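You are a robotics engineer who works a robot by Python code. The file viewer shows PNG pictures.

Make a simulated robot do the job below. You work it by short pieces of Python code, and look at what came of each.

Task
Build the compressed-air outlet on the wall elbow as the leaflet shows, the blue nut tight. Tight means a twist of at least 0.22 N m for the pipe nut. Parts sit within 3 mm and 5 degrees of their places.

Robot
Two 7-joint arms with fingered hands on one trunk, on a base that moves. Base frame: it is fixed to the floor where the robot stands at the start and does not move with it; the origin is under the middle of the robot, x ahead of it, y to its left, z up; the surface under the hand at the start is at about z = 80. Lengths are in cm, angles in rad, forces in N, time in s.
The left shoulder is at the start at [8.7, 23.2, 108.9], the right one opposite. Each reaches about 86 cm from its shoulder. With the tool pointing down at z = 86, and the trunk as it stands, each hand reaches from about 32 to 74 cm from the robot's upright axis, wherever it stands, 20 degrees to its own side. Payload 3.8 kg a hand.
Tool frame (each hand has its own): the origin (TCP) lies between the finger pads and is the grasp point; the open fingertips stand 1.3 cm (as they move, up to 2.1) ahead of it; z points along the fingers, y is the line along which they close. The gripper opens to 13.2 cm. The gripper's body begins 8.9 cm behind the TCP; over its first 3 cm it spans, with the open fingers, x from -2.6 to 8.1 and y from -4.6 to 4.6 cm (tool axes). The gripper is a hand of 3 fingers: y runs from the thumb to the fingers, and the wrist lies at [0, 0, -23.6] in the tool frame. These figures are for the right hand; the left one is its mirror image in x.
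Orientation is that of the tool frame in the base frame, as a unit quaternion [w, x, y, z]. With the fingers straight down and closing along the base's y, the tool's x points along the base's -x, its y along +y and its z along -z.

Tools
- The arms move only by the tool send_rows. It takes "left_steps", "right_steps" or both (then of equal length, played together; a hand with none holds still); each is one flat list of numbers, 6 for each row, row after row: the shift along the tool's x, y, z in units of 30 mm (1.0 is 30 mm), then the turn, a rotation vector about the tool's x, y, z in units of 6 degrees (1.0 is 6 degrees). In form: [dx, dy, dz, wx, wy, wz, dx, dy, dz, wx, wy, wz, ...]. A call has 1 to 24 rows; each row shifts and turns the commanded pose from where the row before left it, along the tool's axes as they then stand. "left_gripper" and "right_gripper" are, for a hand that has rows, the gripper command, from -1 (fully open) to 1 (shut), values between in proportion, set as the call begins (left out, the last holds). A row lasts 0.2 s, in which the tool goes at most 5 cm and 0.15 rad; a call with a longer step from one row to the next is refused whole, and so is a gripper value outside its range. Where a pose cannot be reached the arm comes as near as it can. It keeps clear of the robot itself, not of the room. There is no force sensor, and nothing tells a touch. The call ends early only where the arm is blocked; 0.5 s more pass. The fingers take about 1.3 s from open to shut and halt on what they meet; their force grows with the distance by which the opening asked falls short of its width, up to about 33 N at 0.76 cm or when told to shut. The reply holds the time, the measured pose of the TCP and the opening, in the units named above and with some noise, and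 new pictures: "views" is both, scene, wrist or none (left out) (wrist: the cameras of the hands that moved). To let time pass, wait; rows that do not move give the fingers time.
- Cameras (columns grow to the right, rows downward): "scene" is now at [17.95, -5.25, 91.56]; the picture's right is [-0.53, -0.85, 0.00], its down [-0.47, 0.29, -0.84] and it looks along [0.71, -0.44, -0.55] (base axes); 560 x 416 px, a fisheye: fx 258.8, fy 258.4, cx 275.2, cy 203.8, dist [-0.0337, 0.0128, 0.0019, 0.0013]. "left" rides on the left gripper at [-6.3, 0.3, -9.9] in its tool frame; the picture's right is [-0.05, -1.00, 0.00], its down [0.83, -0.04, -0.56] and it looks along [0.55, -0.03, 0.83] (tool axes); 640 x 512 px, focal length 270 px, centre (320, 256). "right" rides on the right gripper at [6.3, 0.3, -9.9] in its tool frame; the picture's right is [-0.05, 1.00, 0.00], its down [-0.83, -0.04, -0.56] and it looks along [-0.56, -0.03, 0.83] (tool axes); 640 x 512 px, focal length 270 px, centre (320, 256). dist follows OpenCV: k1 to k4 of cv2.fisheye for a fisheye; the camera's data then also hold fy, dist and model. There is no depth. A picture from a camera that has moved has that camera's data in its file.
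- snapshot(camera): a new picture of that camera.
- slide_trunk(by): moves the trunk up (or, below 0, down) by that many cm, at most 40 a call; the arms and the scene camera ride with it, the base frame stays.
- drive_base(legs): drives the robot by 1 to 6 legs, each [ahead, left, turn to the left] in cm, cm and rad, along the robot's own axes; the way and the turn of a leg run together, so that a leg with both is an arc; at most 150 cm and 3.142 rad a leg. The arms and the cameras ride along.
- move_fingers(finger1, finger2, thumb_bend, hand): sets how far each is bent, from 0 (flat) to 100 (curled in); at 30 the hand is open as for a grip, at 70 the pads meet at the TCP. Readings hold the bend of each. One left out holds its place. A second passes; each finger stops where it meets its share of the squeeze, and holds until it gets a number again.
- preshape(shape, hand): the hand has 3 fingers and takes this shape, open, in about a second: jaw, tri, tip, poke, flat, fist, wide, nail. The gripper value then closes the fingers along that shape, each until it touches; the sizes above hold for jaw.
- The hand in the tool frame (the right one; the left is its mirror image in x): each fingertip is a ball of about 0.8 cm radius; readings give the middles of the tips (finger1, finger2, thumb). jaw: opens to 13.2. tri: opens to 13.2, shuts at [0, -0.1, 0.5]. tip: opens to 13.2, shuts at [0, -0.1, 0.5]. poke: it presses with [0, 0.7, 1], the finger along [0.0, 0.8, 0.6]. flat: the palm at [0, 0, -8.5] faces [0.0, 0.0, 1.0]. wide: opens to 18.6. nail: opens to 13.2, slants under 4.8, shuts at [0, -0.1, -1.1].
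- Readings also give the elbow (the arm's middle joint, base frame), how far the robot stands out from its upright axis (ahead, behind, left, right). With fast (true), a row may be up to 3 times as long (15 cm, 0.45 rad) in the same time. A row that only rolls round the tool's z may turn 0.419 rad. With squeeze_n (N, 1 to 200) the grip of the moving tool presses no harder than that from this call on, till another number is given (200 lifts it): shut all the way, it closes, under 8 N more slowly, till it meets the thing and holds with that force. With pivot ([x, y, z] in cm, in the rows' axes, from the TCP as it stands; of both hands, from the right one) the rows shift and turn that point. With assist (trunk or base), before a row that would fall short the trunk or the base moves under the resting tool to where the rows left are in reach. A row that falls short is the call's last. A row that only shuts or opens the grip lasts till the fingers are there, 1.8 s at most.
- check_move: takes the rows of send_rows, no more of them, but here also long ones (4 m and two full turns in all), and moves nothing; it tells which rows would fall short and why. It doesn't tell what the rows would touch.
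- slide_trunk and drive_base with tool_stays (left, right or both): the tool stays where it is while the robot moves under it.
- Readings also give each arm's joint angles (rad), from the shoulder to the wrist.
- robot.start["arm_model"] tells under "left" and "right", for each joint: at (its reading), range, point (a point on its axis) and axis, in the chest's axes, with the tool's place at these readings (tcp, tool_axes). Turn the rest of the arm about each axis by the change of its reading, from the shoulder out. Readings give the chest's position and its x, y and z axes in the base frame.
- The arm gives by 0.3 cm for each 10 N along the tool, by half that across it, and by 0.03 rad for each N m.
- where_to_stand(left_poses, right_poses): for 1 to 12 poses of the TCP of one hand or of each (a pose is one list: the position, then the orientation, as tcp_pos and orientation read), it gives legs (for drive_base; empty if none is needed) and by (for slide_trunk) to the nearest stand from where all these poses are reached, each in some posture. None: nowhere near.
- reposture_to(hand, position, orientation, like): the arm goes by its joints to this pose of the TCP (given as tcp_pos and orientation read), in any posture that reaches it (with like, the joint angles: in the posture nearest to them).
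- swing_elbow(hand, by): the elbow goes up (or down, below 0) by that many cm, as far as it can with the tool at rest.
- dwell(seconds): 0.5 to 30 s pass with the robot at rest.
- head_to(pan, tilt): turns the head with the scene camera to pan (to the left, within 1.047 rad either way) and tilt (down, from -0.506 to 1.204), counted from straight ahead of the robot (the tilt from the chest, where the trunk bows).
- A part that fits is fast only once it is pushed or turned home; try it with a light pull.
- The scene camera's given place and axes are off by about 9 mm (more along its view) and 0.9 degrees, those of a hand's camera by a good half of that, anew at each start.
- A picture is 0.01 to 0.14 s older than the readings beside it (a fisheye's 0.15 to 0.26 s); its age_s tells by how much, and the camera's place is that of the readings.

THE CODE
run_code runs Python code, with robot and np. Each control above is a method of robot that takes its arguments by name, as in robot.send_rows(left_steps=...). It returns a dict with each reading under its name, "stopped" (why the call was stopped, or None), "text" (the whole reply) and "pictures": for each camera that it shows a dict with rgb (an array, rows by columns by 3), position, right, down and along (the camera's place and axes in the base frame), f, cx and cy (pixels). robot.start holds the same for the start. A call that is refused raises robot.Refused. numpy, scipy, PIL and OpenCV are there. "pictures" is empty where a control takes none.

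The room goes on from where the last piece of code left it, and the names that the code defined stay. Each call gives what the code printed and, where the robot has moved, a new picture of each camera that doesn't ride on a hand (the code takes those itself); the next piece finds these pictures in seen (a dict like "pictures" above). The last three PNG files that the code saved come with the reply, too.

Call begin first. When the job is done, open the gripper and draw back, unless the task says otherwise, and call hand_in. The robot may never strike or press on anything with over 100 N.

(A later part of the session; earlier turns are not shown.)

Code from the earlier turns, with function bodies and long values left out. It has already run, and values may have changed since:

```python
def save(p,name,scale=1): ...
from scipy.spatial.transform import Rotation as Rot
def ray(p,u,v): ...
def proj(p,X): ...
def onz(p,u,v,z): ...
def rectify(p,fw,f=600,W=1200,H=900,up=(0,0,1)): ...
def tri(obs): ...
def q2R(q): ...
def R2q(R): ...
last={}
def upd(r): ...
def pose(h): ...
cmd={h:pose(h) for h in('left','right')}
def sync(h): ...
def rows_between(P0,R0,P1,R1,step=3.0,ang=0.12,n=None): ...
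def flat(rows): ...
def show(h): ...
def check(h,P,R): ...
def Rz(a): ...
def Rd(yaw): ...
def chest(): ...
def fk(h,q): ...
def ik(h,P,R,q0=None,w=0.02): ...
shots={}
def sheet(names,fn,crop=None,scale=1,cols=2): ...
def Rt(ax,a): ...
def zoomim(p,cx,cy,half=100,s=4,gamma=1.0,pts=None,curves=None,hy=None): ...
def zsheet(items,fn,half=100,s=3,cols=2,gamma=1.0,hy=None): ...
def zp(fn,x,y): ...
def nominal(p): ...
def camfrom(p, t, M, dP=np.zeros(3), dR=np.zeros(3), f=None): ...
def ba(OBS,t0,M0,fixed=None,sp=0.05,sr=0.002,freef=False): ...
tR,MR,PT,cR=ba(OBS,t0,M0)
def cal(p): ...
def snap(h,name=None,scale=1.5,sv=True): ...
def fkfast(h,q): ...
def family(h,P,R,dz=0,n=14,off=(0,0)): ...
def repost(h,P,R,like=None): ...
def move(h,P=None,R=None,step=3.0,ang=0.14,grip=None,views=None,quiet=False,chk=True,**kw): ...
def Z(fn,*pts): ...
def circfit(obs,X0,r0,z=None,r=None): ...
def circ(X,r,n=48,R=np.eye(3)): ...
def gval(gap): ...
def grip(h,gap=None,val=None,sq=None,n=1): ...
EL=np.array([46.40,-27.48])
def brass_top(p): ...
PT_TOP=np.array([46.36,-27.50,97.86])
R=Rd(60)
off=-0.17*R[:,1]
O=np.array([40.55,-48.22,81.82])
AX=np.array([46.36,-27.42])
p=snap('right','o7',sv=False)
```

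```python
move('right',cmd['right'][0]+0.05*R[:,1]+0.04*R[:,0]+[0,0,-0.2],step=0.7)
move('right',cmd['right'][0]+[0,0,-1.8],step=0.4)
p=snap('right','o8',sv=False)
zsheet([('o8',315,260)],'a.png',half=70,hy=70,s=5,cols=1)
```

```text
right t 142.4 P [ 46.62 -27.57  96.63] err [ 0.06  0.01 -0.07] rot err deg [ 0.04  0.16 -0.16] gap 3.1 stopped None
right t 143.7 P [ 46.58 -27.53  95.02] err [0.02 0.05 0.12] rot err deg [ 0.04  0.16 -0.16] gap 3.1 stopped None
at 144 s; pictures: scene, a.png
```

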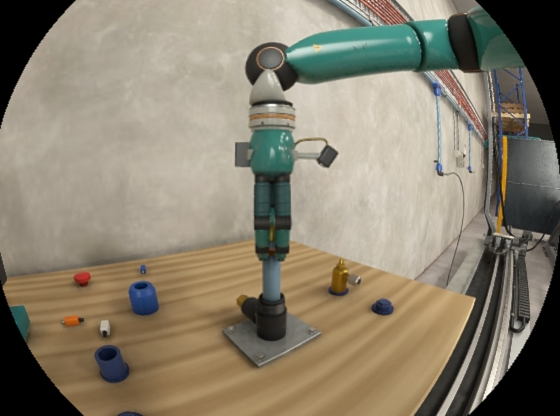

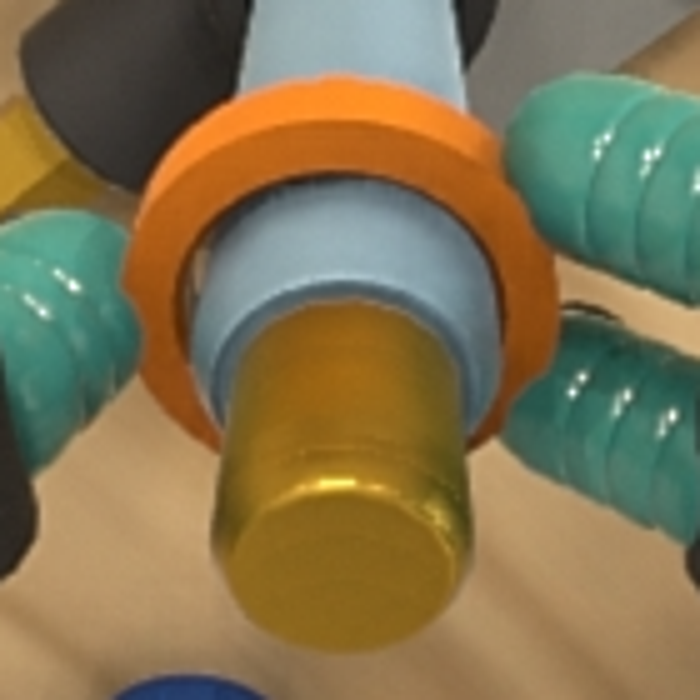

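```python
move('right',[cmd['right'][0][0],cmd['right'][0][1],89.9],step=0.8)
grip('right',5.5,n=3)
p=snap('right','o9',sv=False)
move('right',[cmd['right'][0][0],cmd['right'][0][1],103],step=2.5)
s=snap('scene','os9',sv=False)
zsheet([('o9',315,230),('os9',272,285)],'a.png',half=70,hy=70,s=5,gamma=0.8)
W0=tri([(shots['t1'],510,173),(shots['t2'],297,294),(shots['p0'],507,62)]);print(W0);W0=W0[0]
for y in (90,150,200): print(y,robot.where_to_stand(right_poses=[[W0[0],W0[1],82.6]+R2q(Rd(y))])['text'])
```

```text
right t 145.6 P [ 46.56 -27.51  90.09] err [0.   0.07 0.19] rot err deg [-0.06  0.1  -0.16] gap 3.11 stopped None
grip gap 5.46 bend [54.0, 53.0, 54.0] tips [[1.24, 3.46, 0.52], [-1.27, 3.61, 0.45], [-0.02, -3.67, 0.37]] None
right t 148.8 P [ 46.64 -27.52 102.95] err [ 0.08  0.06 -0.05] rot err deg [ 0.1   0.06 -0.16] gap 5.42 stopped None
(array([ 29.5075801 , -13.14941625,  81.36015013]), [array([-0.1, -1.8]), array([-0.5,  1.8]), array([-2.9,  0.1])])
90 legs: []
by: 0.0
150 legs: []
by: 0.0
200 legs: []
by: 0.0
at 149 s; pictures: scene, a.png
```

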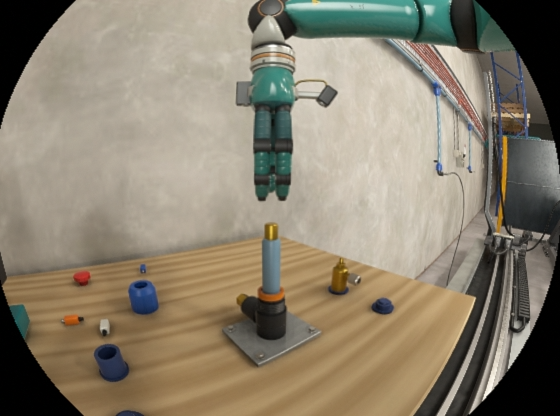

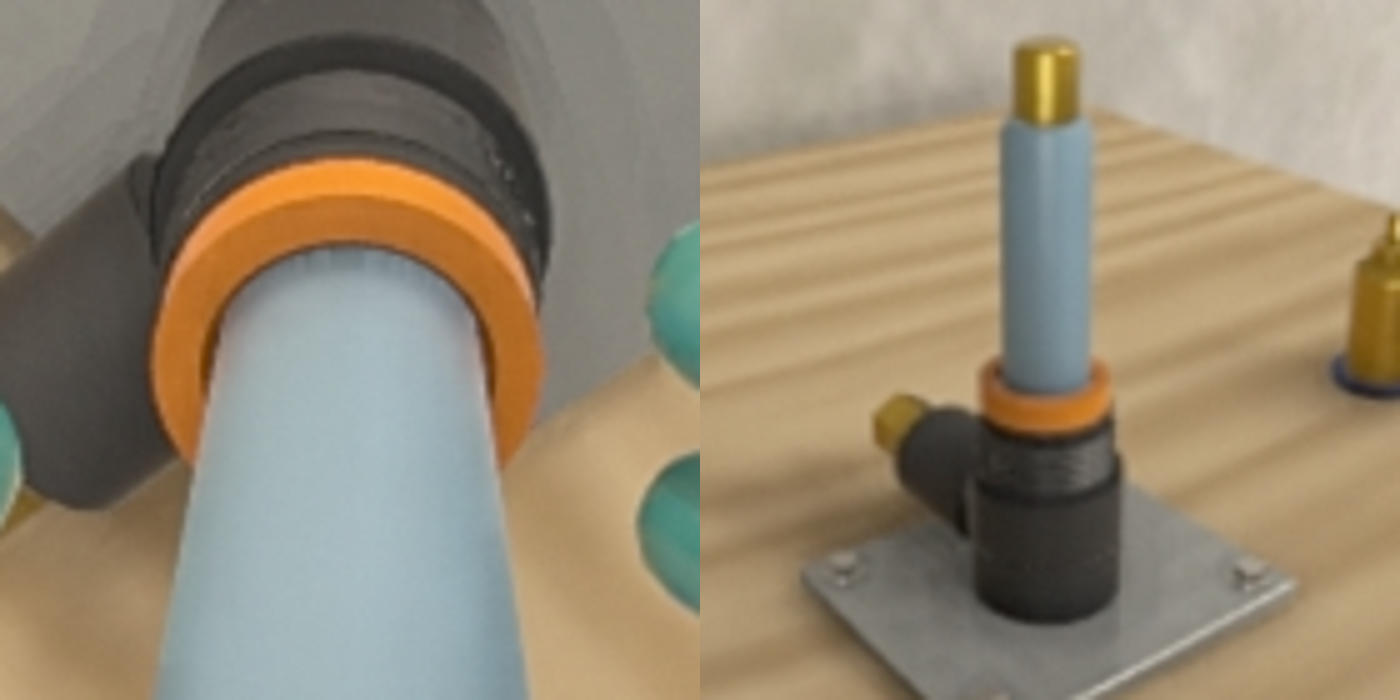

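```python
W0=np.array([29.7,-13.3,82.3])
move('right',[33,-15,103],Rd(90))
move('right',[W0[0]+0.5,W0[1],88],Rd(90));snap('right','w0',sv=False)
move('right',[W0[0]+0.5,W0[1],87.5],Rd(170));snap('right','w1',sv=False)
move('right',[W0[0],W0[1],87.5],Rd(60));snap('right','w2',sv=False)
zsheet([(n,*proj(shots[n],W0)) for n in['w0','w1','w2','k8']],'a.png',half=52,s=6)
print(last['right_joint angles'])
```

```text
right t 150.7 P [ 33.06 -15.08 102.9 ] err [ 0.06 -0.08 -0.1 ] rot err deg [-0.   -0.16  0.08] gap 5.45 stopped None
right t 152.3 P [ 30.11 -13.35  88.1 ] err [-0.09 -0.05  0.1 ] rot err deg [-0.   -0.16  0.  ] gap 5.45 stopped None
right t 154.8 P [ 30.1  -13.29  87.44] err [-0.1   0.01 -0.06] rot err deg [ 0.    0.   -0.21] gap 5.45 stopped None
right t 158.0 P [ 29.63 -13.34  87.46] err [-0.07 -0.04 -0.04] rot err deg [-0.16  0.04  0.  ] gap 5.45 stopped None
[1.805, 0.876, -1.663, 2.295, -1.681, 1.215, 2.323]
at 158 s; pictures: scene, a.png
```

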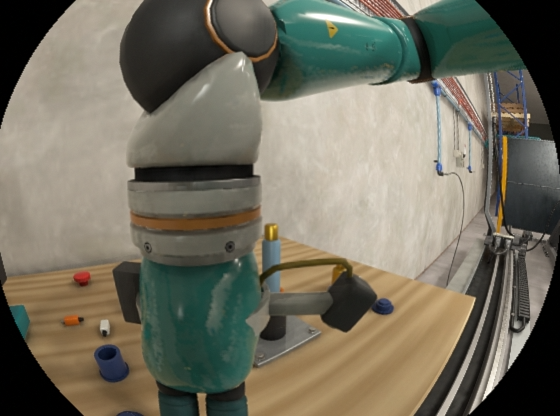

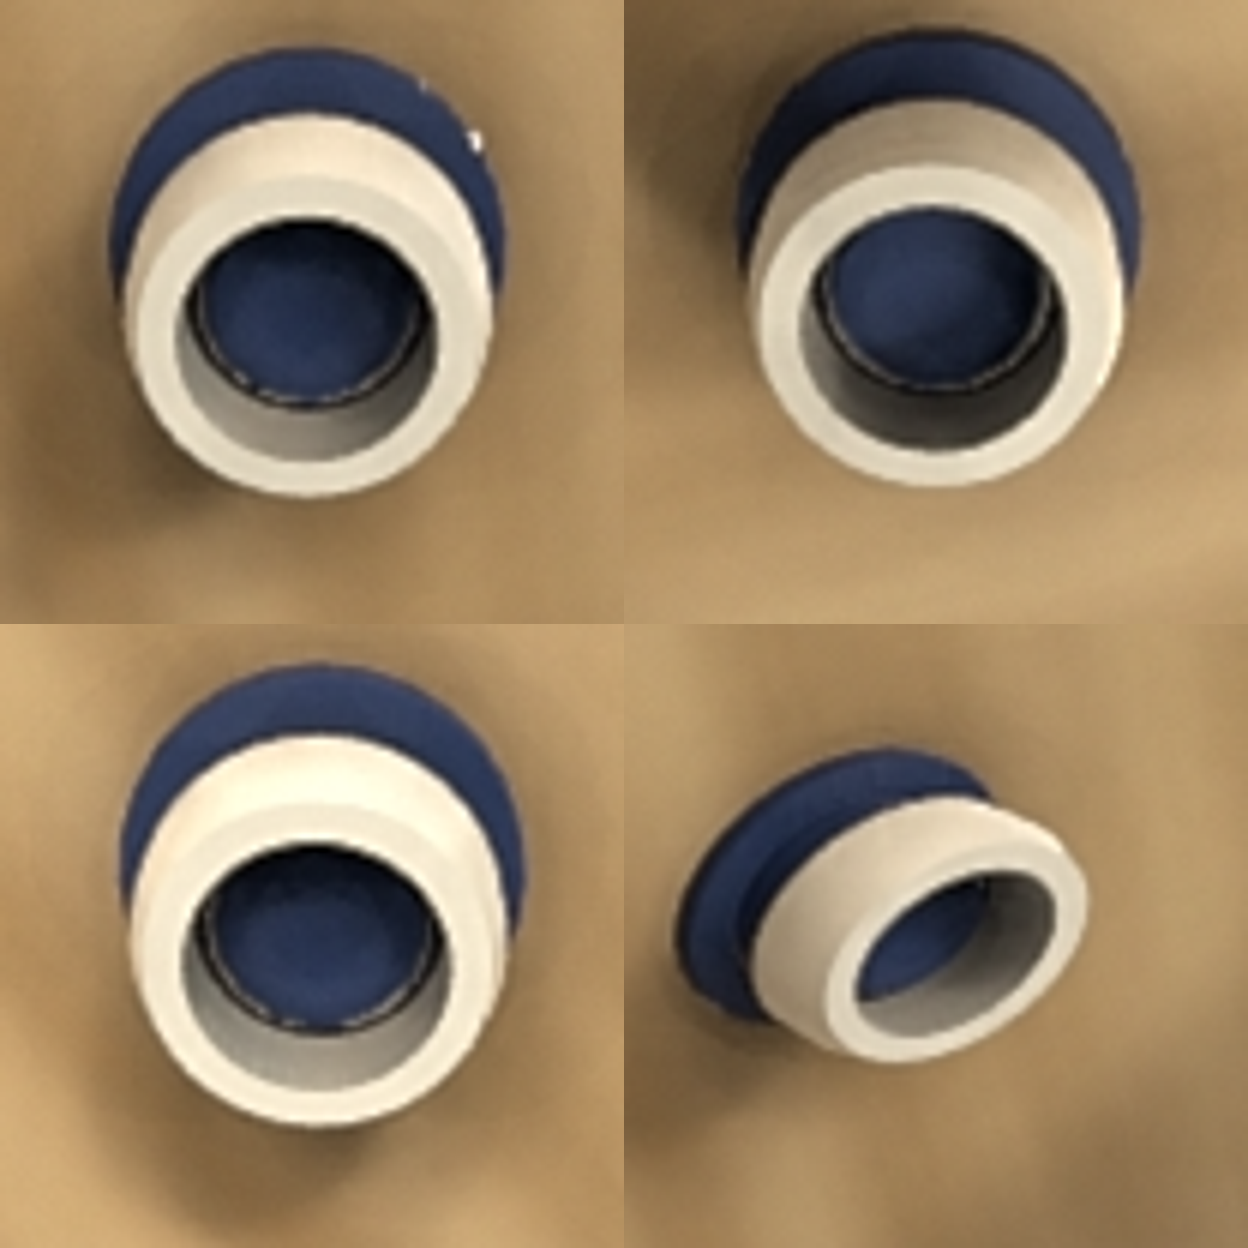

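```python
wt=circfit(Z('a.png',(307,217),(175,340),(439,340),(307,462),(933,205),(798,328),(1068,328),(933,451),(317,843),(181,968),(452,968),(317,1093),(1010,870),(1056,915),(905,1038),(858,1000)),W0,1.3)
wb=circfit(Z('a.png',(308,113),(200,152),(415,152),(937,98),(825,140),(1050,142),(320,733),(208,775),(430,775),(752,965),(830,840),(945,797)),W0,1.8,r=1.8)
base=circfit(Z('a.png',(308,46),(109,240),(506,240),(940,27),(735,220),(1142,220),(323,663),(119,860),(527,860),(673,935),(885,748)),W0,2.2)
W=np.array([wt[0],wt[1],(wt[2]+wb[2])/2]);print(W)
R=Rd(60);off=-0.18*R[:,1]
move('right',W+off+[0,0,3.5],R)
move('right',W+off+[0,0,0.47],R,step=1)
p=snap('right','w3',sv=False);print(p['tcp'][0])
zsheet([('w3',315,245,dict(curves=[proj(p,circ(wt,wt[3])),proj(p,circ(wb,wb[3]))]))],'a.png',half=110,hy=80,s=5,cols=1)
```

```text
circle [ 29.78  -13.229  82.745   1.273] rms 0.036
circle [ 29.745 -13.193  81.202   1.8  ] rms 0.052
circle [ 29.78  -13.227  80.07    2.184] rms 0.046
[ 29.77973935 -13.2285778   81.9735539 ]
right t 158.6 P [ 29.93 -13.47  85.43] err [-0.01 -0.15 -0.04] rot err deg [-0.16  0.04  0.16] gap 5.45 stopped None
right t 159.9 P [ 29.83 -13.4   82.42] err [-0.11 -0.08 -0.02] rot err deg [-0.1  -0.06  0.16] gap 5.45 stopped None
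[ 29.91832292 -13.39475389  82.45207277]
at 160 s; pictures: scene, a.png
```

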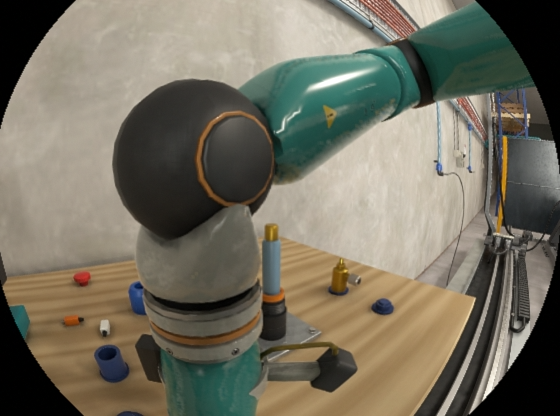

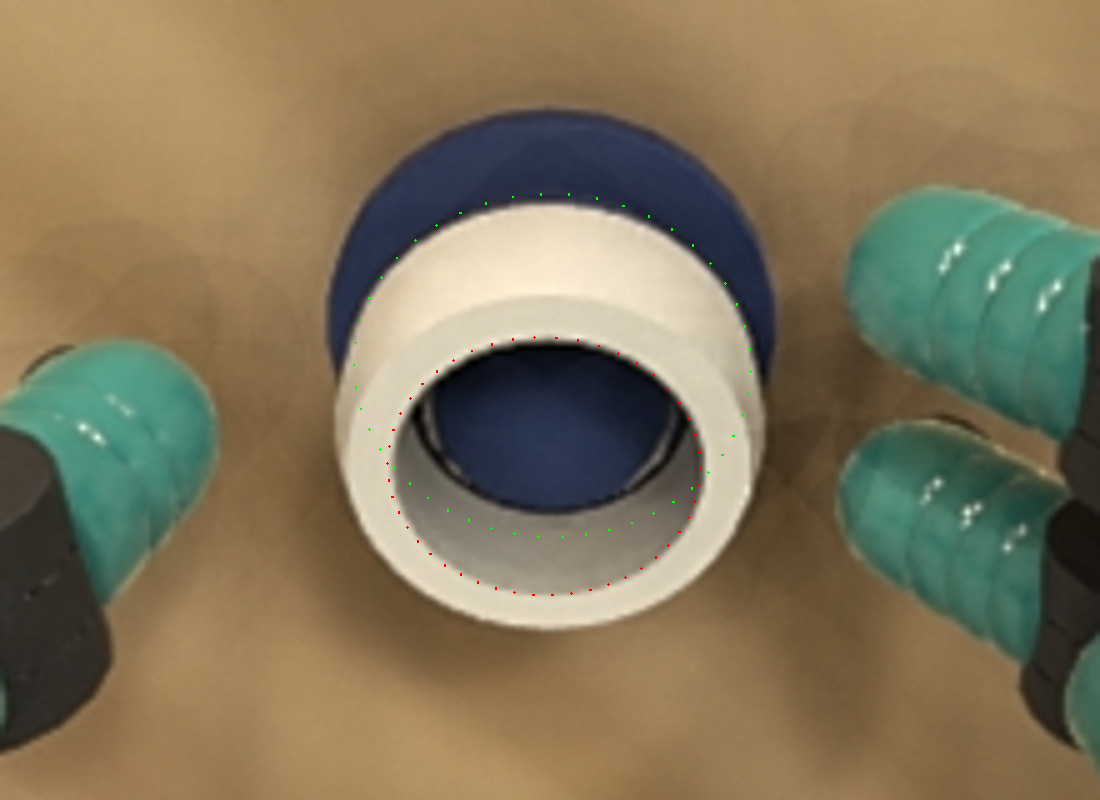

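```python
move('right',cmd['right'][0]+0.05*R[:,1]+[0,0,0.05])
grip('right',4.3,sq=7)
grip('right',val=1,sq=7)
grip('right',val=1,sq=7,n=2)
snap('right','w4',sv=False)
move('right',cmd['right'][0]+[0,0,2.4],step=0.6)
snap('right','w5',sv=False)
assert last['right_finger_gap']>2.5
move('right',[32,-15,102],step=3)
AX=np.array([46.40,-27.48])
move('right',np.r_[AX,102]+off,step=3)
move('right',np.r_[AX,99.4]+off,step=1.5)
p=snap('right','w6',sv=False);s=snap('scene','ws6',sv=False)
zsheet([('w4',315,245),('w5',315,245),('w6',315,245),('ws6',272,225)],'a.png',half=60,hy=60,s=5)
```

```text
right t 160.2 P [ 29.85 -13.41  82.39] err [-0.04 -0.12 -0.1 ] rot err deg [-0.1  -0.06  0.16] gap 5.45 stopped None
grip gap 4.11 bend [58.0, 57.0, 58.0] tips [[1.24, 2.9, 0.47], [-1.13, 2.91, 0.53], [-0.04, -2.81, 0.45]] None
grip gap 3.05 bend [61.0, 60.0, 61.0] tips [[1.16, 2.31, 0.57], [-1.24, 2.45, 0.6], [0.01, -2.29, 0.27]] None
grip gap 3.01 bend [61.0, 61.0, 61.0] tips [[1.16, 2.31, 0.57], [-1.24, 2.45, 0.6], [0.01, -2.29, 0.27]] None
right t 164.0 P [ 29.89 -13.4   84.88] err [-0.   -0.11 -0.01] rot err deg [-0.04 -0.16  0.16] gap 3.01 stopped None
right t 165.8 P [ 32.14 -15.1  101.95] err [ 0.14 -0.1  -0.05] rot err deg [-0.16  0.04  0.16] gap 3.01 stopped None
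right t 167.9 P [ 46.61 -27.82 101.92] err [ 0.05 -0.25 -0.08] rot err deg [-0.16  0.04  0.16] gap 3.0 stopped None
right t 168.7 P [ 46.5  -27.56  99.36] err [-0.06  0.01 -0.04] rot err deg [-0.1  -0.06  0.16] gap 3.0 stopped None
at 169 s; pictures: scene, a.png
```

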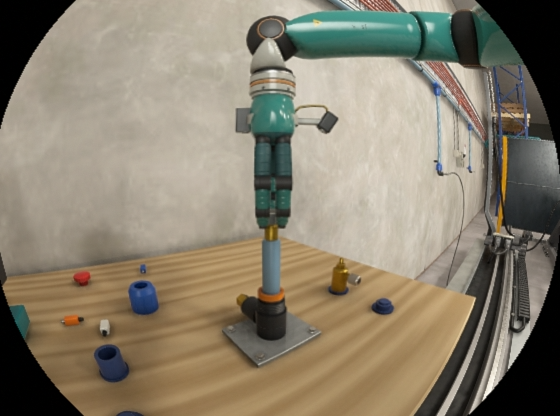

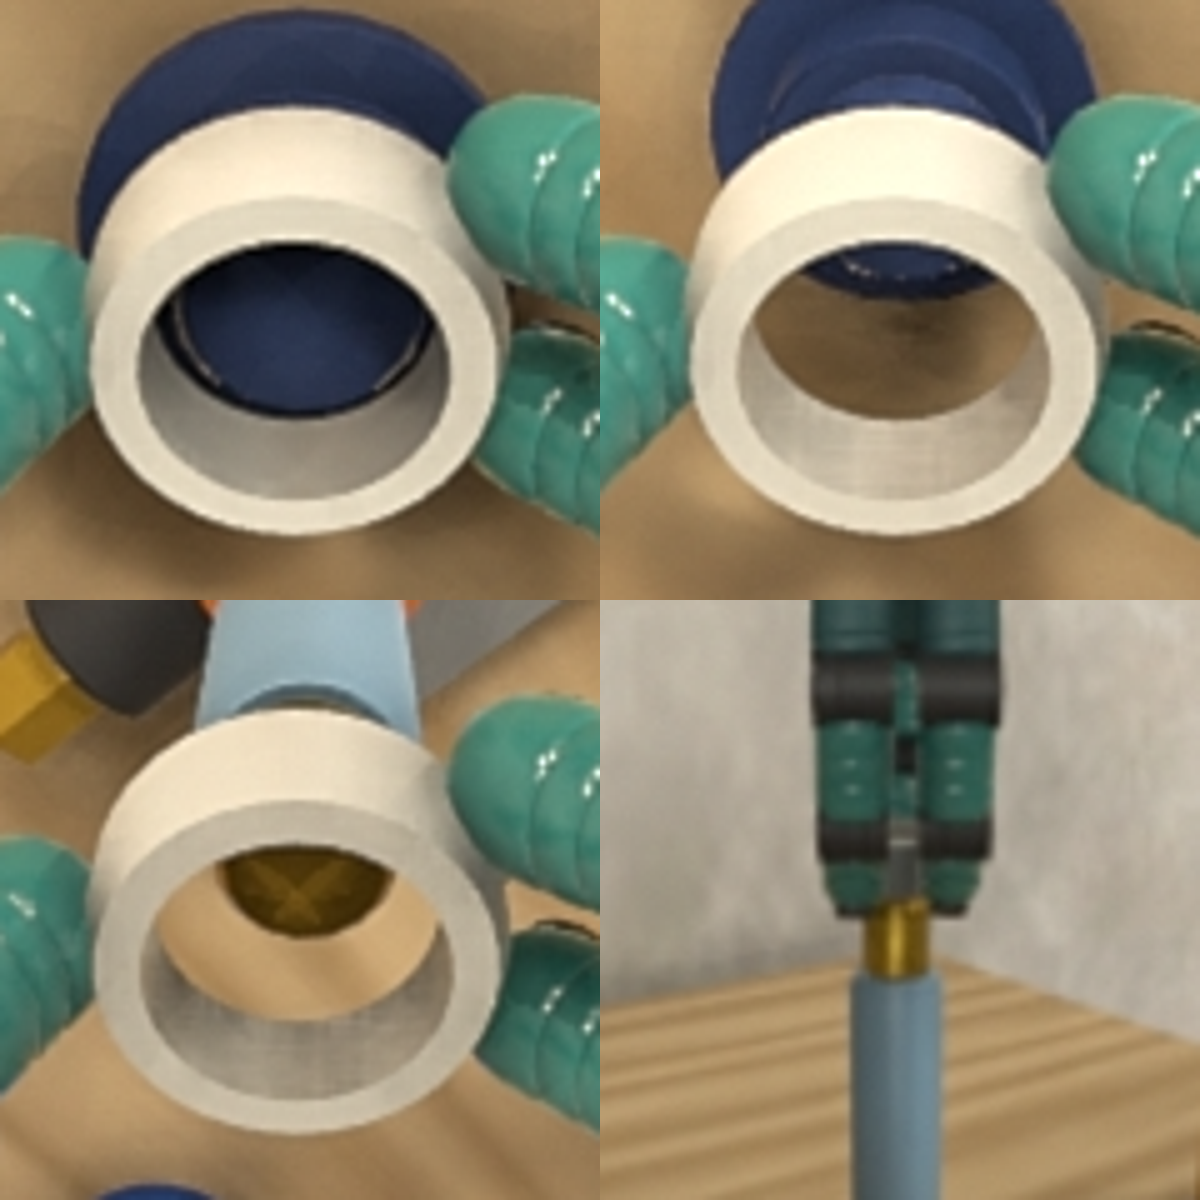

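```python
move('right',cmd['right'][0]+0.03*R[:,1]-0.1*R[:,0]+[0,0,-2.1],step=0.7)
p=snap('right','w7',sv=False);s=snap('scene','ws7',sv=False)
zsheet([('w7',315,245),('ws7',272,235)],'a.png',half=60,hy=60,s=6)
```

```text
right t 169.8 P [ 46.48 -27.4   97.26] err [-0.1   0.07 -0.04] rot err deg [-0.1  -0.06  0.16] gap 3.0 stopped None
at 170 s; pictures: scene, a.png
```

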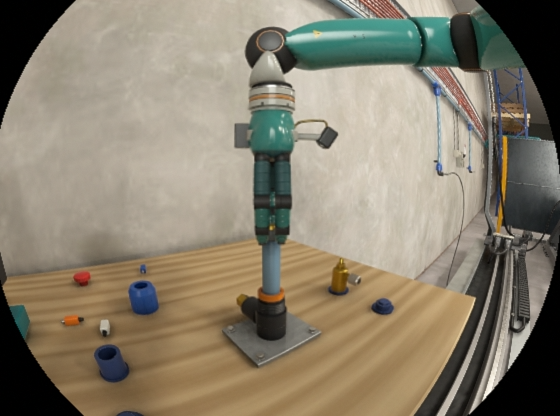

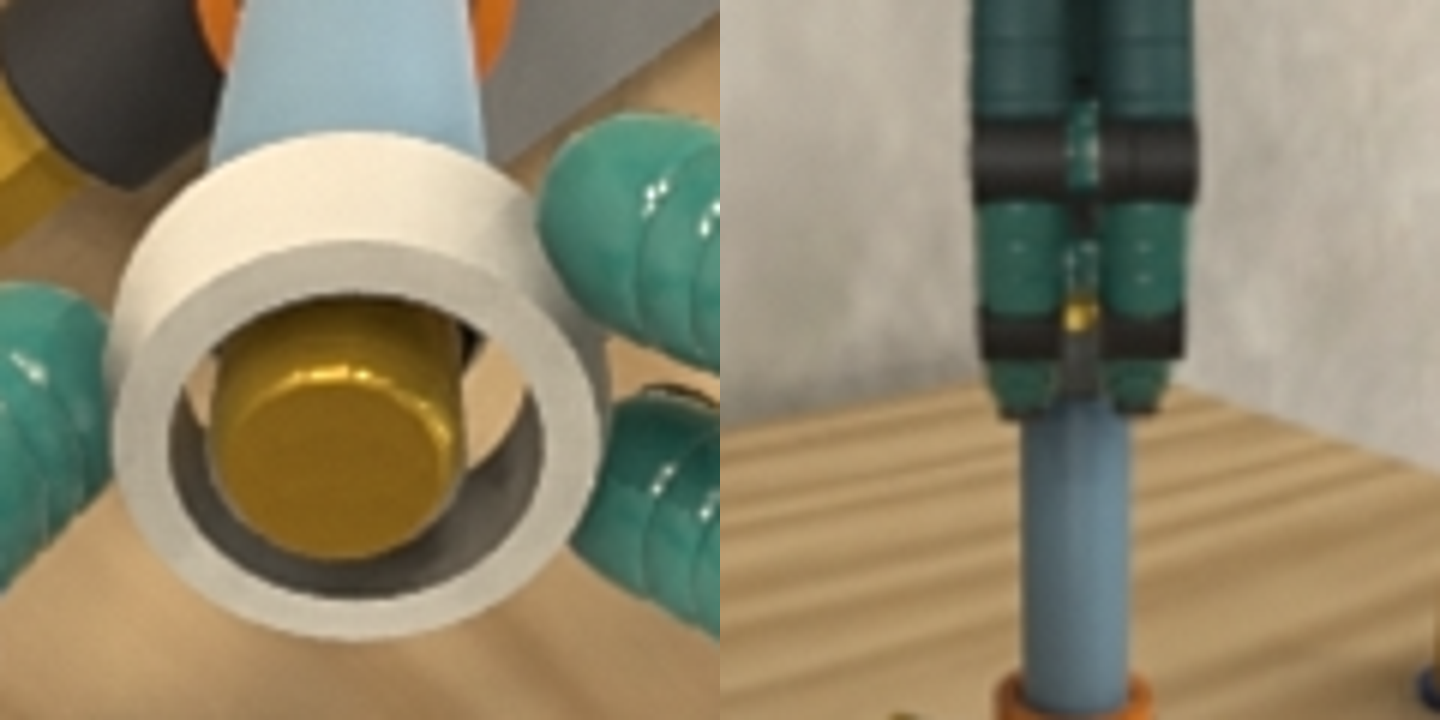

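```python
move('right',cmd['right'][0]-0.10*R[:,1]-0.05*R[:,0]+[0,0,-0.15],step=0.7)
p=snap('right','w7',sv=False)
move('right',cmd['right'][0]+[0,0,-0.9],step=0.3)
p=snap('right','w8',sv=False)
zsheet([('w7',315,260),('w8',315,260)],'a.png',half=70,hy=70,s=5)
```

```text
right t 170.3 P [ 46.53 -27.51  97.2 ] err [-0.16 -0.03  0.05] rot err deg [-0.16  0.04  0.16] gap 3.0 stopped None
right t 171.3 P [ 46.75 -27.49  96.26] err [ 0.06 -0.01  0.01] rot err deg [-0.16  0.04  0.16] gap 3.0 stopped None
at 171 s; pictures: scene, a.png
```

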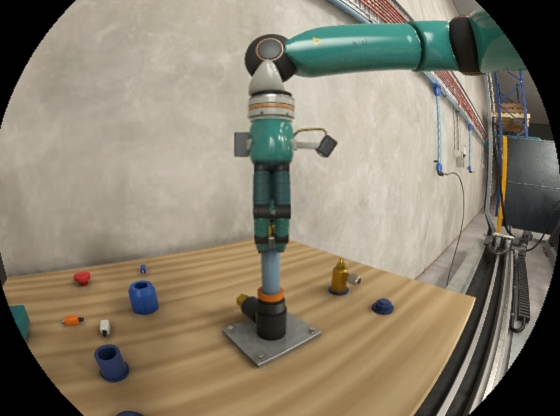

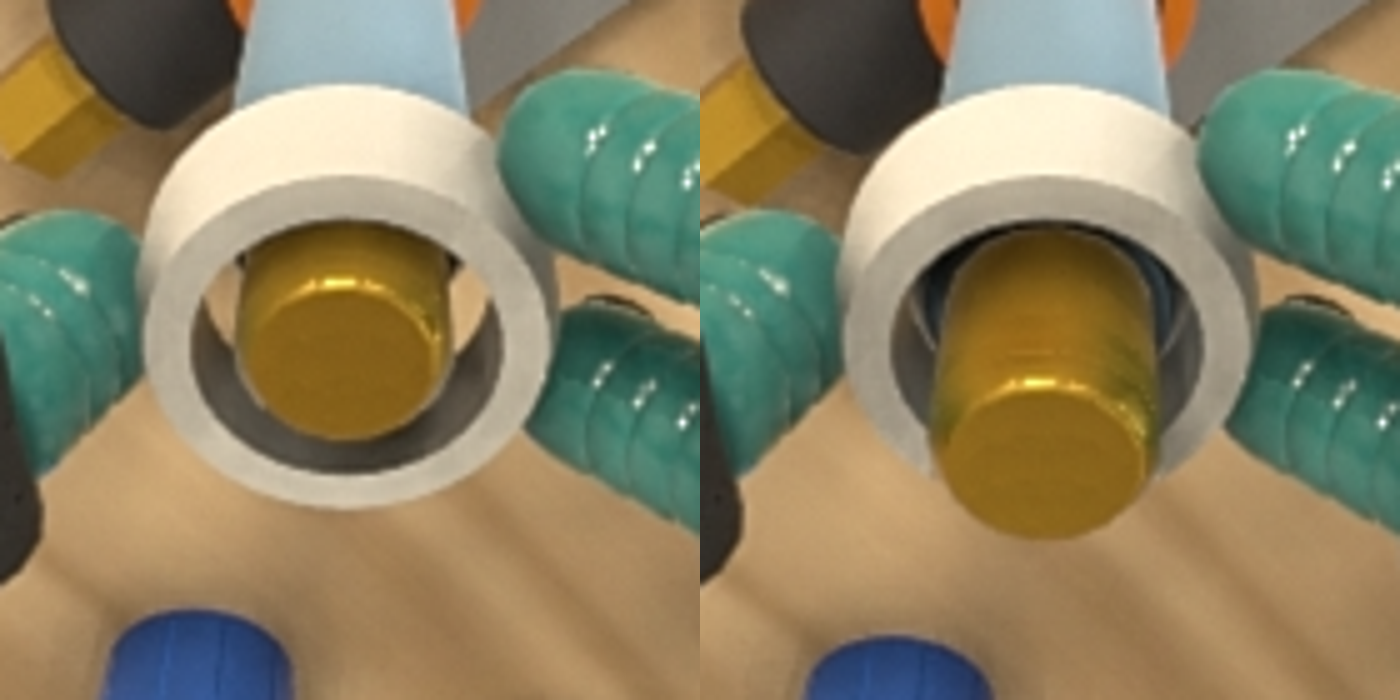

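```python
move('right',[46.62,-27.53,93],step=0.6)
p=snap('right','w8',sv=False)
move('right',[46.58,-27.56,89.85],step=0.6)
grip('right',5.5,n=3)
p=snap('right','w9',sv=False)
move('right',[46.58,-27.56,103],step=2.5)
s=snap('scene','ws9',sv=False)
zsheet([('w8',315,240),('w9',315,230),('ws9',272,285)],'a.png',half=60,hy=70,s=4,gamma=0.8,cols=3)
N0=tri([(shots['p0'],131,127),(shots['p1'],254,283),(shots['t2'],48,96)]);print(N0);N0=N0[0]
for y in (0,60,90,150): 
    q,e=ik('right',np.array([N0[0],N0[1],85]),Rd(y));print(y,q.round(2),round(e,2),robot.where_to_stand(right_poses=[[N0[0],N0[1],85]+R2q(Rd(y)),[N0[0],N0[1],95]+R2q(Rd(y))])['text'])
```

```text
right t 172.8 P [ 46.51 -27.46  93.04] err [-0.11  0.07  0.04] rot err deg [-0.16  0.04  0.16] gap 3.01 stopped None
right t 174.4 P [ 46.52 -27.59  89.86] err [-0.06 -0.03  0.01] rot err deg [-0.16  0.04  0.16] gap 3.01 stopped None
grip gap 5.43 bend [54.0, 53.0, 54.0] tips [[1.19, 3.48, 0.5], [-1.22, 3.61, 0.58], [0.05, -3.6, 0.44]] None
right t 177.5 P [ 46.61 -27.64 103.06] err [ 0.03 -0.08  0.06] rot err deg [-0.1  -0.06  0.16] gap 5.43 stopped None
(array([63.30353861, -9.96032021, 84.19751887]), [array([ 2.4, -0.6]), array([0.1, 1.2]), array([-0.7, -0.6])])
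0 [ 1.75  0.13 -1.59  0.19 -1.3   1.39  1.97] 0.47 legs: [[15.0, 0.0, 0.0]]
by: 0.0
60 [ 1.74  0.13 -1.57  0.19 -1.32  1.39  0.92] 0.48 legs: [[15.0, 0.0, 0.0]]
by: 0.0
90 [ 1.74  0.13 -1.57  0.19 -1.33  1.39  0.4 ] 0.48 legs: [[15.0, 0.0, 0.0]]
by: 0.0
150 [ 1.74  0.13 -1.57  0.19 -1.32  1.39 -0.65] 0.47 legs: [[15.0, 0.0, 0.0]]
by: 0.0
at 178 s; pictures: scene, a.png
```

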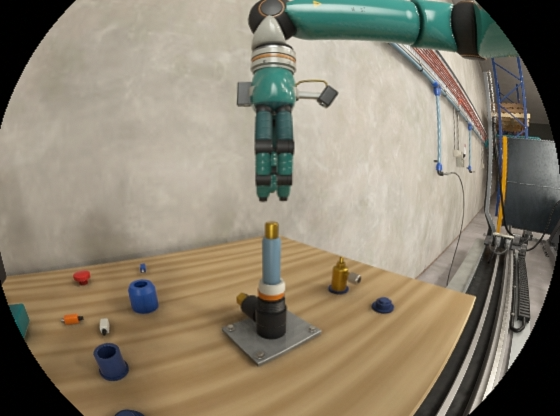

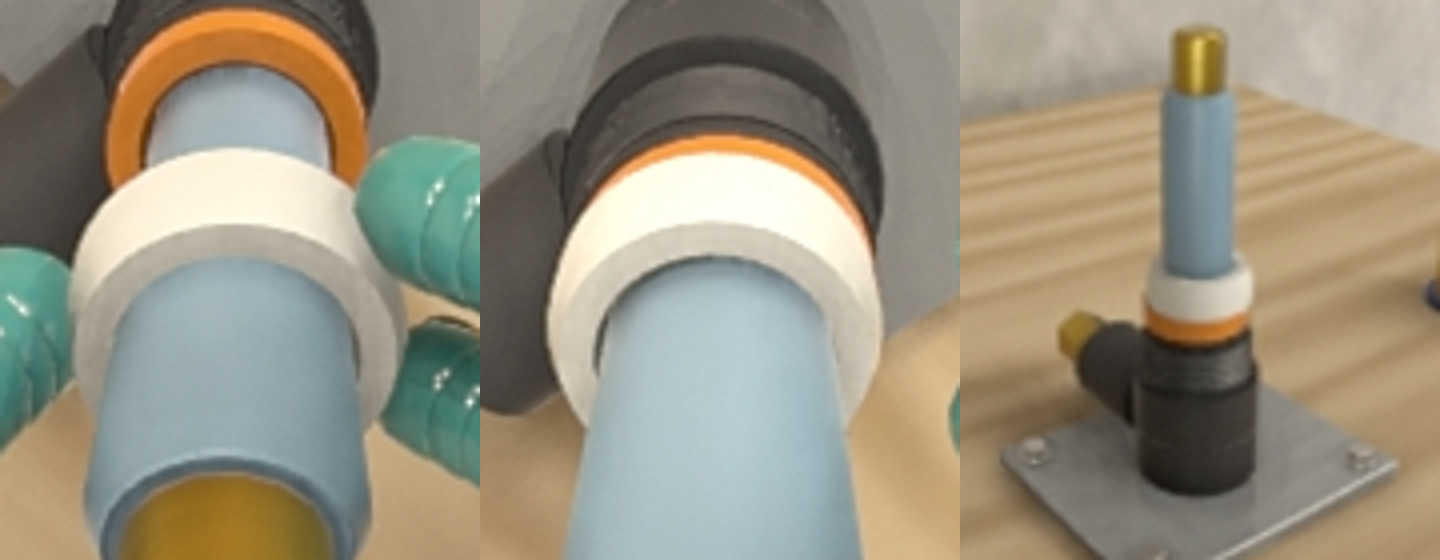

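```python
move('right',[34,-40,104],Rd(120))
Rv=Rd(125)@Rt('y',-25)
print(Rv[:,2],Rv@MR[:,2])
move('right',[30,-36,100],Rv);snap('right','b0',1.6)
print(last['right_joint angles'])
```

```text
right t 179.6 P [ 33.9  -40.03 104.1 ] err [-0.1  -0.03  0.1 ] rot err deg [ 0.04 -0.16  0.25] gap 5.43 stopped None
[-0.24240388  0.34618861 -0.90630779] [-0.47150997  0.71475132 -0.51653548]
right t 180.7 P [ 30.13 -36.22 100.08] err [ 0.13 -0.22  0.08] rot err deg [ 0.1  -0.05 -0.04] gap 5.43 stopped None
[1.691, 1.838, -1.468, 2.103, -0.897, 1.405, -0.075]
at 181 s; pictures: scene, b0.png
```

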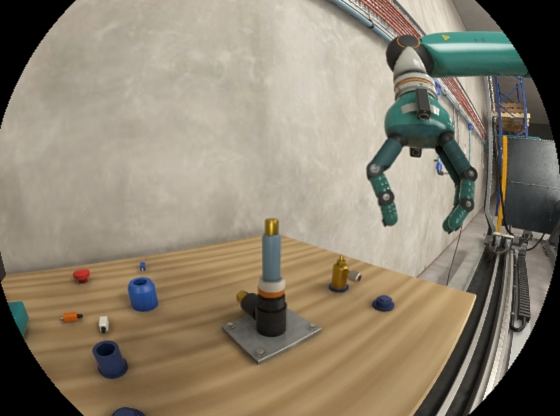

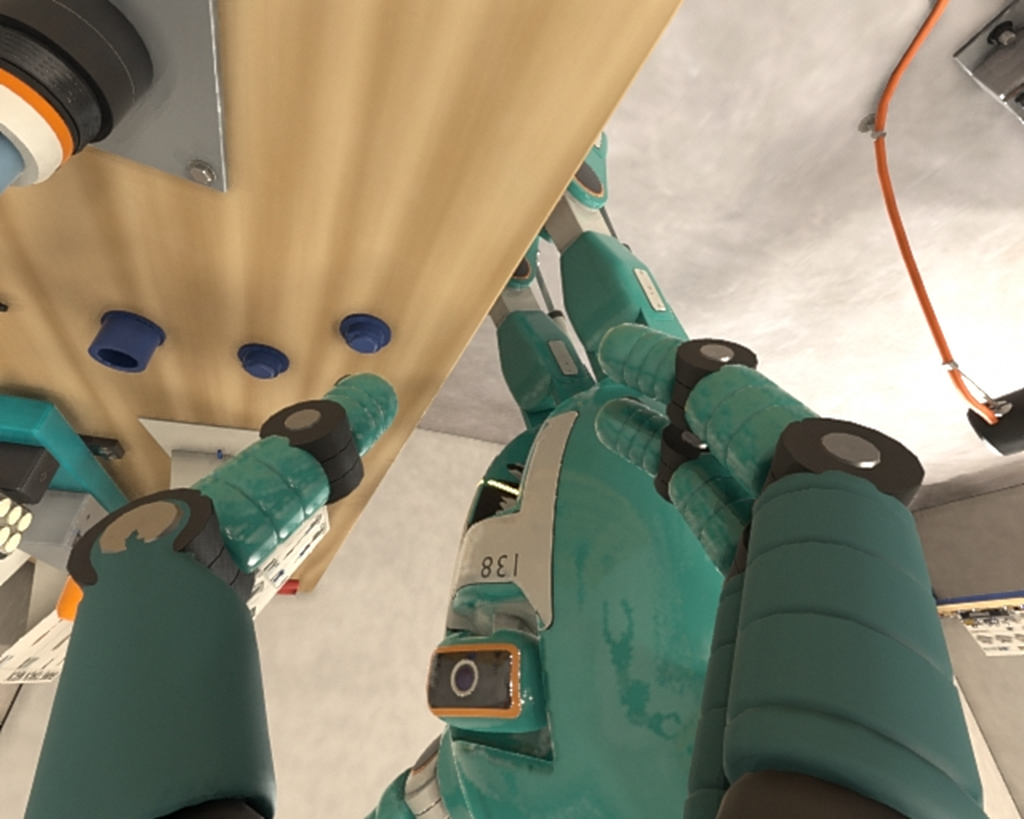

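```python
p=shots['b0']
def ony(p,u,v,y):
    d=ray(p,u,v);return p['position']+d*(y-p['position'][1])/d[1]
for uv in [(530,428),(490,470),(470,515),(455,570),(432,680)]: print('body',ony(p,uv[0]/1.6,uv[1]/1.6,-5).round(1))
for uv in [(565,250),(560,290),(590,370),(590,180)]: print('leg',ony(p,uv[0]/1.6,uv[1]/1.6,-15).round(1))
for uv in [(680,3),(545,228),(420,420)]: print('edge',onz(p,uv[0]/1.6,uv[1]/1.6,80).round(1))
KN=tri([(shots['p1'],345,343),(shots['t1'],275,378),(shots['e1'],223,405),(shots['h1'],271,394)]);print('knob',KN)
```

```text
body [ 6.4 -5.  79.6]
body [12.2 -5.  86.6]
body [14.6 -5.  92.2]
body [16.1 -5.  97.7]
body [ 17.7  -5.  106.6]
leg [  6.1 -15.   55.9]
leg [  7.8 -15.   64.7]
leg [  4.5 -15.   76. ]
leg [ -2.2 -15.   31.9]
edge [ 24.  -42.7  80. ]
edge [ 22.3 -29.9  80. ]
edge [19.4 -0.6 80. ]
knob (array([77.45498781,  4.71880586, 81.35703607]), [array([-0. ,  1.7]), array([ 0.2, -0.2]), array([0.4, 0.2]), array([ 0.3, -1.4])])
at 181 s; pictures: none, as the robot has not moved
```

```python
move('right',[40,-33,106],Rd(90))
r=upd(robot.drive_base(legs=[[6,3,0]]));sync('left');sync('right')
print(r['stopped'],last['robot x, y, heading'],last['right_tcp_pos'],last['right_orientation'])
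move('right',[46.4,-27.5,103],Rd(90))
p=snap('right','r0',sv=False)
move('right',[46.4,-27.5,103],Rd(180))
p1=snap('right','r1',sv=False)
robot.head_to(pan=-0.65,tilt=0.2)
zsheet([(n,*proj(shots[n],np.r_[EL,84]),dict(pts=[proj(shots[n],PT[k]) for k in 'ABCDabcd']+[proj(shots[n],PT_TOP)])) for n in['r0','r1']],'a.png',half=80,hy=90,s=5)
```

```text
right t 182.5 P [ 39.96 -33.04 105.9 ] err [-0.04 -0.04 -0.1 ] rot err deg [-0.24 -0.08 -0.16] gap 5.43 stopped None
None [5.28, -2.15, -0.004] [45.91, -30.15, 105.91] [0.001, -0.706, 0.708, -0.003]
right t 185.0 P [ 46.36 -27.41 102.92] err [-0.04  0.09 -0.08] rot err deg [ 0.    0.49 -0.16] gap 5.43 stopped None
right t 187.8 P [ 46.37 -27.39 103.02] err [-0.03  0.11  0.02] rot err deg [0.   0.11 0.34] gap 5.43 stopped None
at 189 s; pictures: scene, a.png
```

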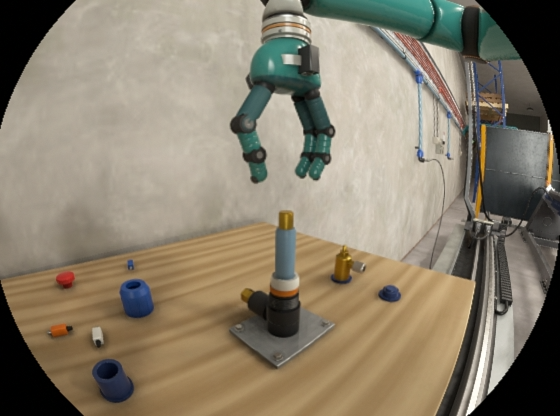

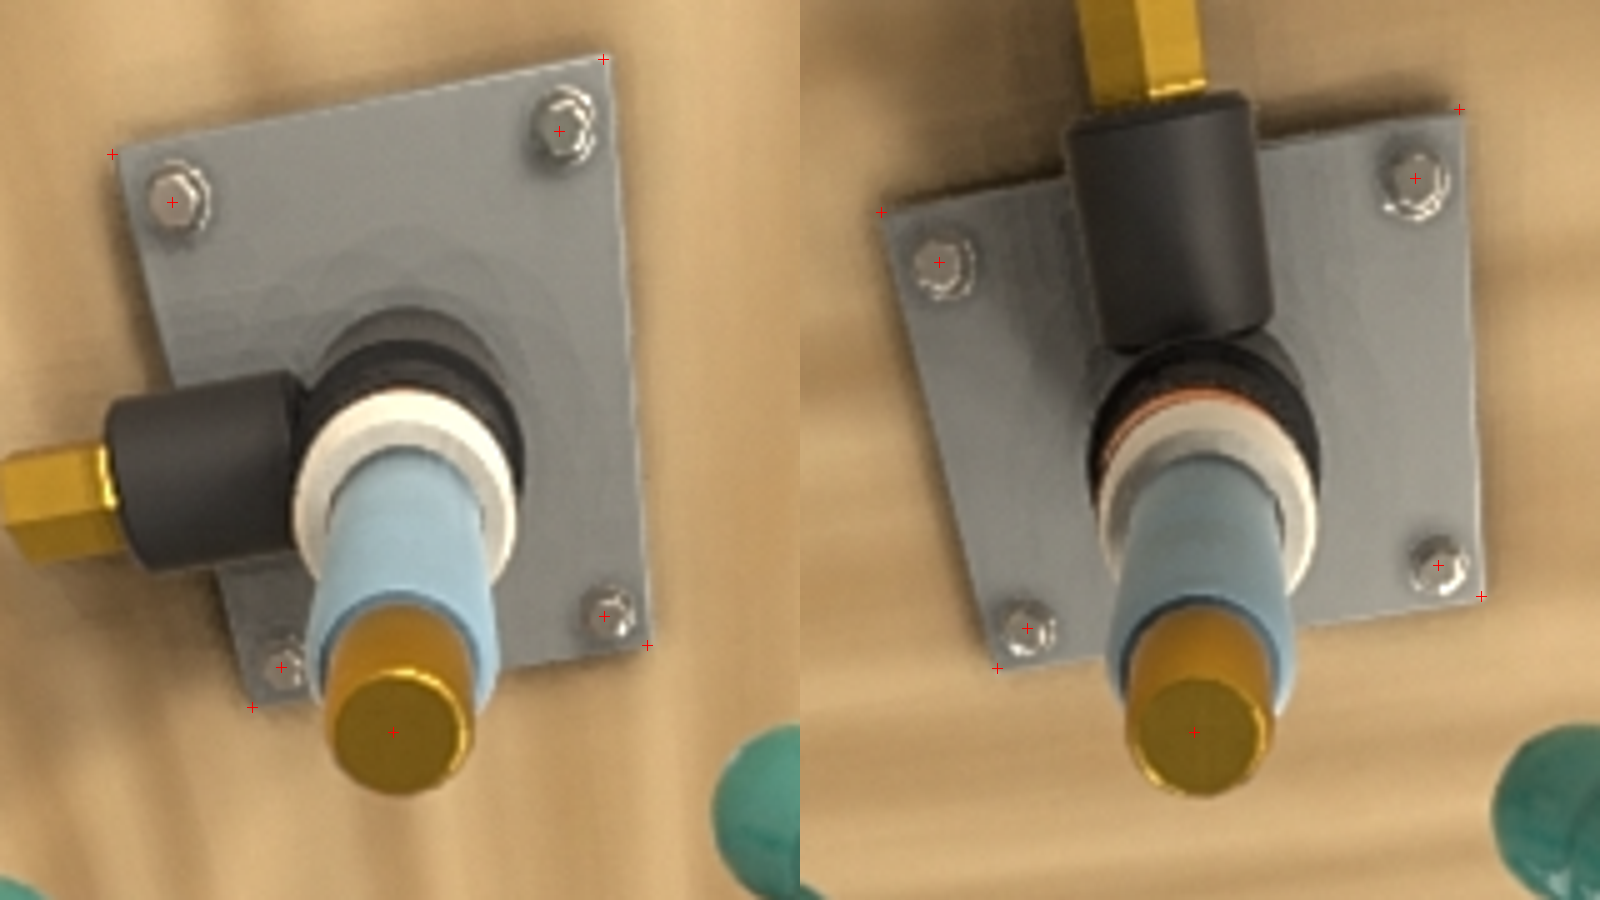

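```python
def resync(h,n=4):
    Ps=[];Rs=[]
    for i in range(n):
        upd(robot.send_rows(**{h+'_steps':[0.]*6}));P,R_=pose(h);Ps.append(P);Rs.append(R_)
    cmd[h]=(np.mean(Ps,0),Rot.from_matrix(Rs).mean().as_matrix());return np.std(Ps,0).round(2)
print(resync('right'))
grip('right',7.5)
move('right',[60,-13,103],Rd(170))
move('right',[63.3,-10,90],Rd(170));snap('right','n0',sv=False)
move('right',[63.3,-10,89],Rd(90));snap('right','n1',sv=False)
move('right',[62.3,-10,88],Rd(0));snap('right','n2',sv=False)
print(last['right_joint angles'])
zsheet([(n,*proj(shots[n],[63.3,-10,83])) for n in['n0','n1','n2','a']],'a.png',half=75,s=4,gamma=0.8)
```

```text
[0. 0. 0.]
grip gap 7.44 bend [48.0, 47.0, 48.0] tips [[1.2, 4.5, 0.5], [-1.15, 4.51, 0.55], [0.01, -4.64, 0.38]] None
right t 192.7 P [ 60.14 -12.78 102.94] err [ 0.14  0.22 -0.06] rot err deg [0.15 0.45 0.13] gap 7.45 stopped None
right t 194.1 P [63.29 -9.96 90.04] err [-0.01  0.04  0.04] rot err deg [0.14 0.33 0.13] gap 7.45 stopped None
right t 196.6 P [63.34 -9.94 89.03] err [0.04 0.06 0.03] rot err deg [ 0.24  0.24 -0.16] gap 7.45 stopped None
right t 199.4 P [62.26 -9.82 88.24] err [-0.04  0.18  0.24] rot err deg [0.34 0.   0.11] gap 7.45 stopped None
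[1.765, 0.618, -1.55, 1.154, -1.415, 1.335, 2.452]
at 199 s; pictures: scene, a.png
```

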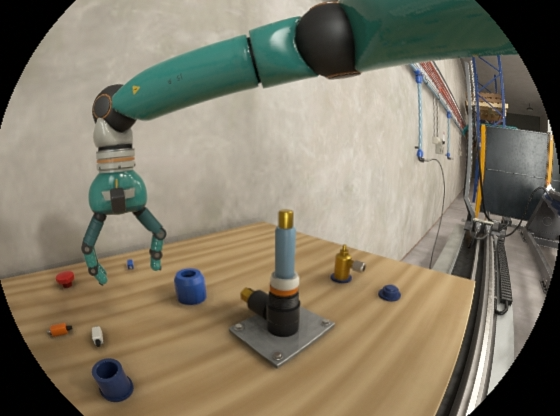

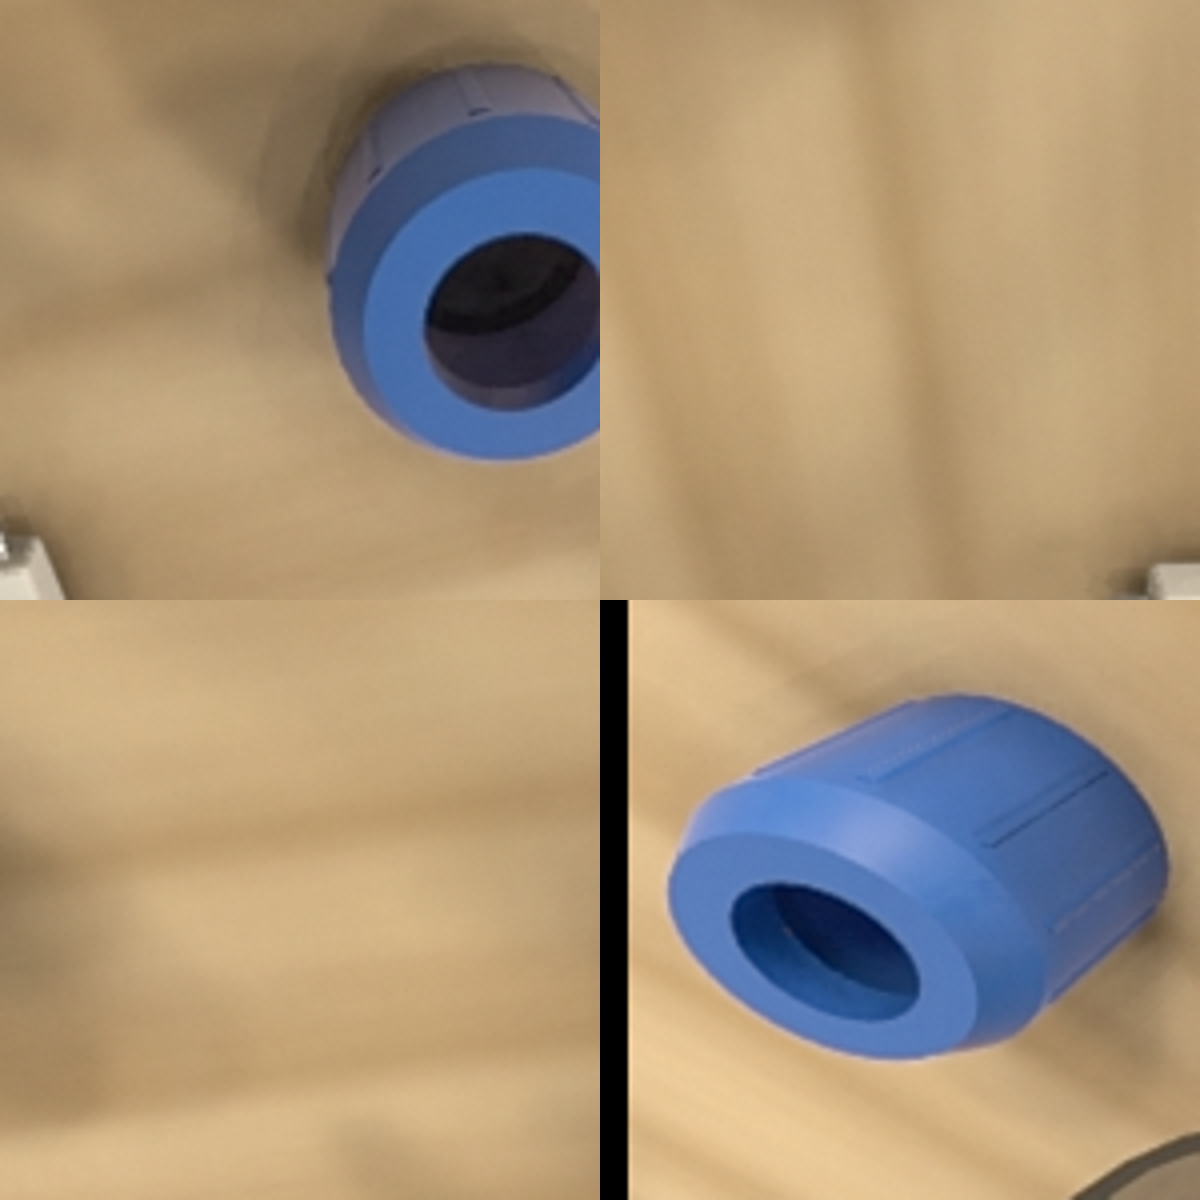

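```python
s=snap('scene','ns0',sv=False);p=snap('right','n3',sv=False)
upd(robot.dwell(seconds=2))
s=snap('scene','ns1',sv=False);p=snap('right','n4',sv=False)
sheet(['n0','n1','n2','n4'],'a.png')
sheet(['ns0','ns1'],'b.png',crop=(40,160,320,400),scale=2.5)
sheet(['r0','r1'],'c.png')
```

```text
at 201 s; pictures: scene, a.png, b.png, c.png
```

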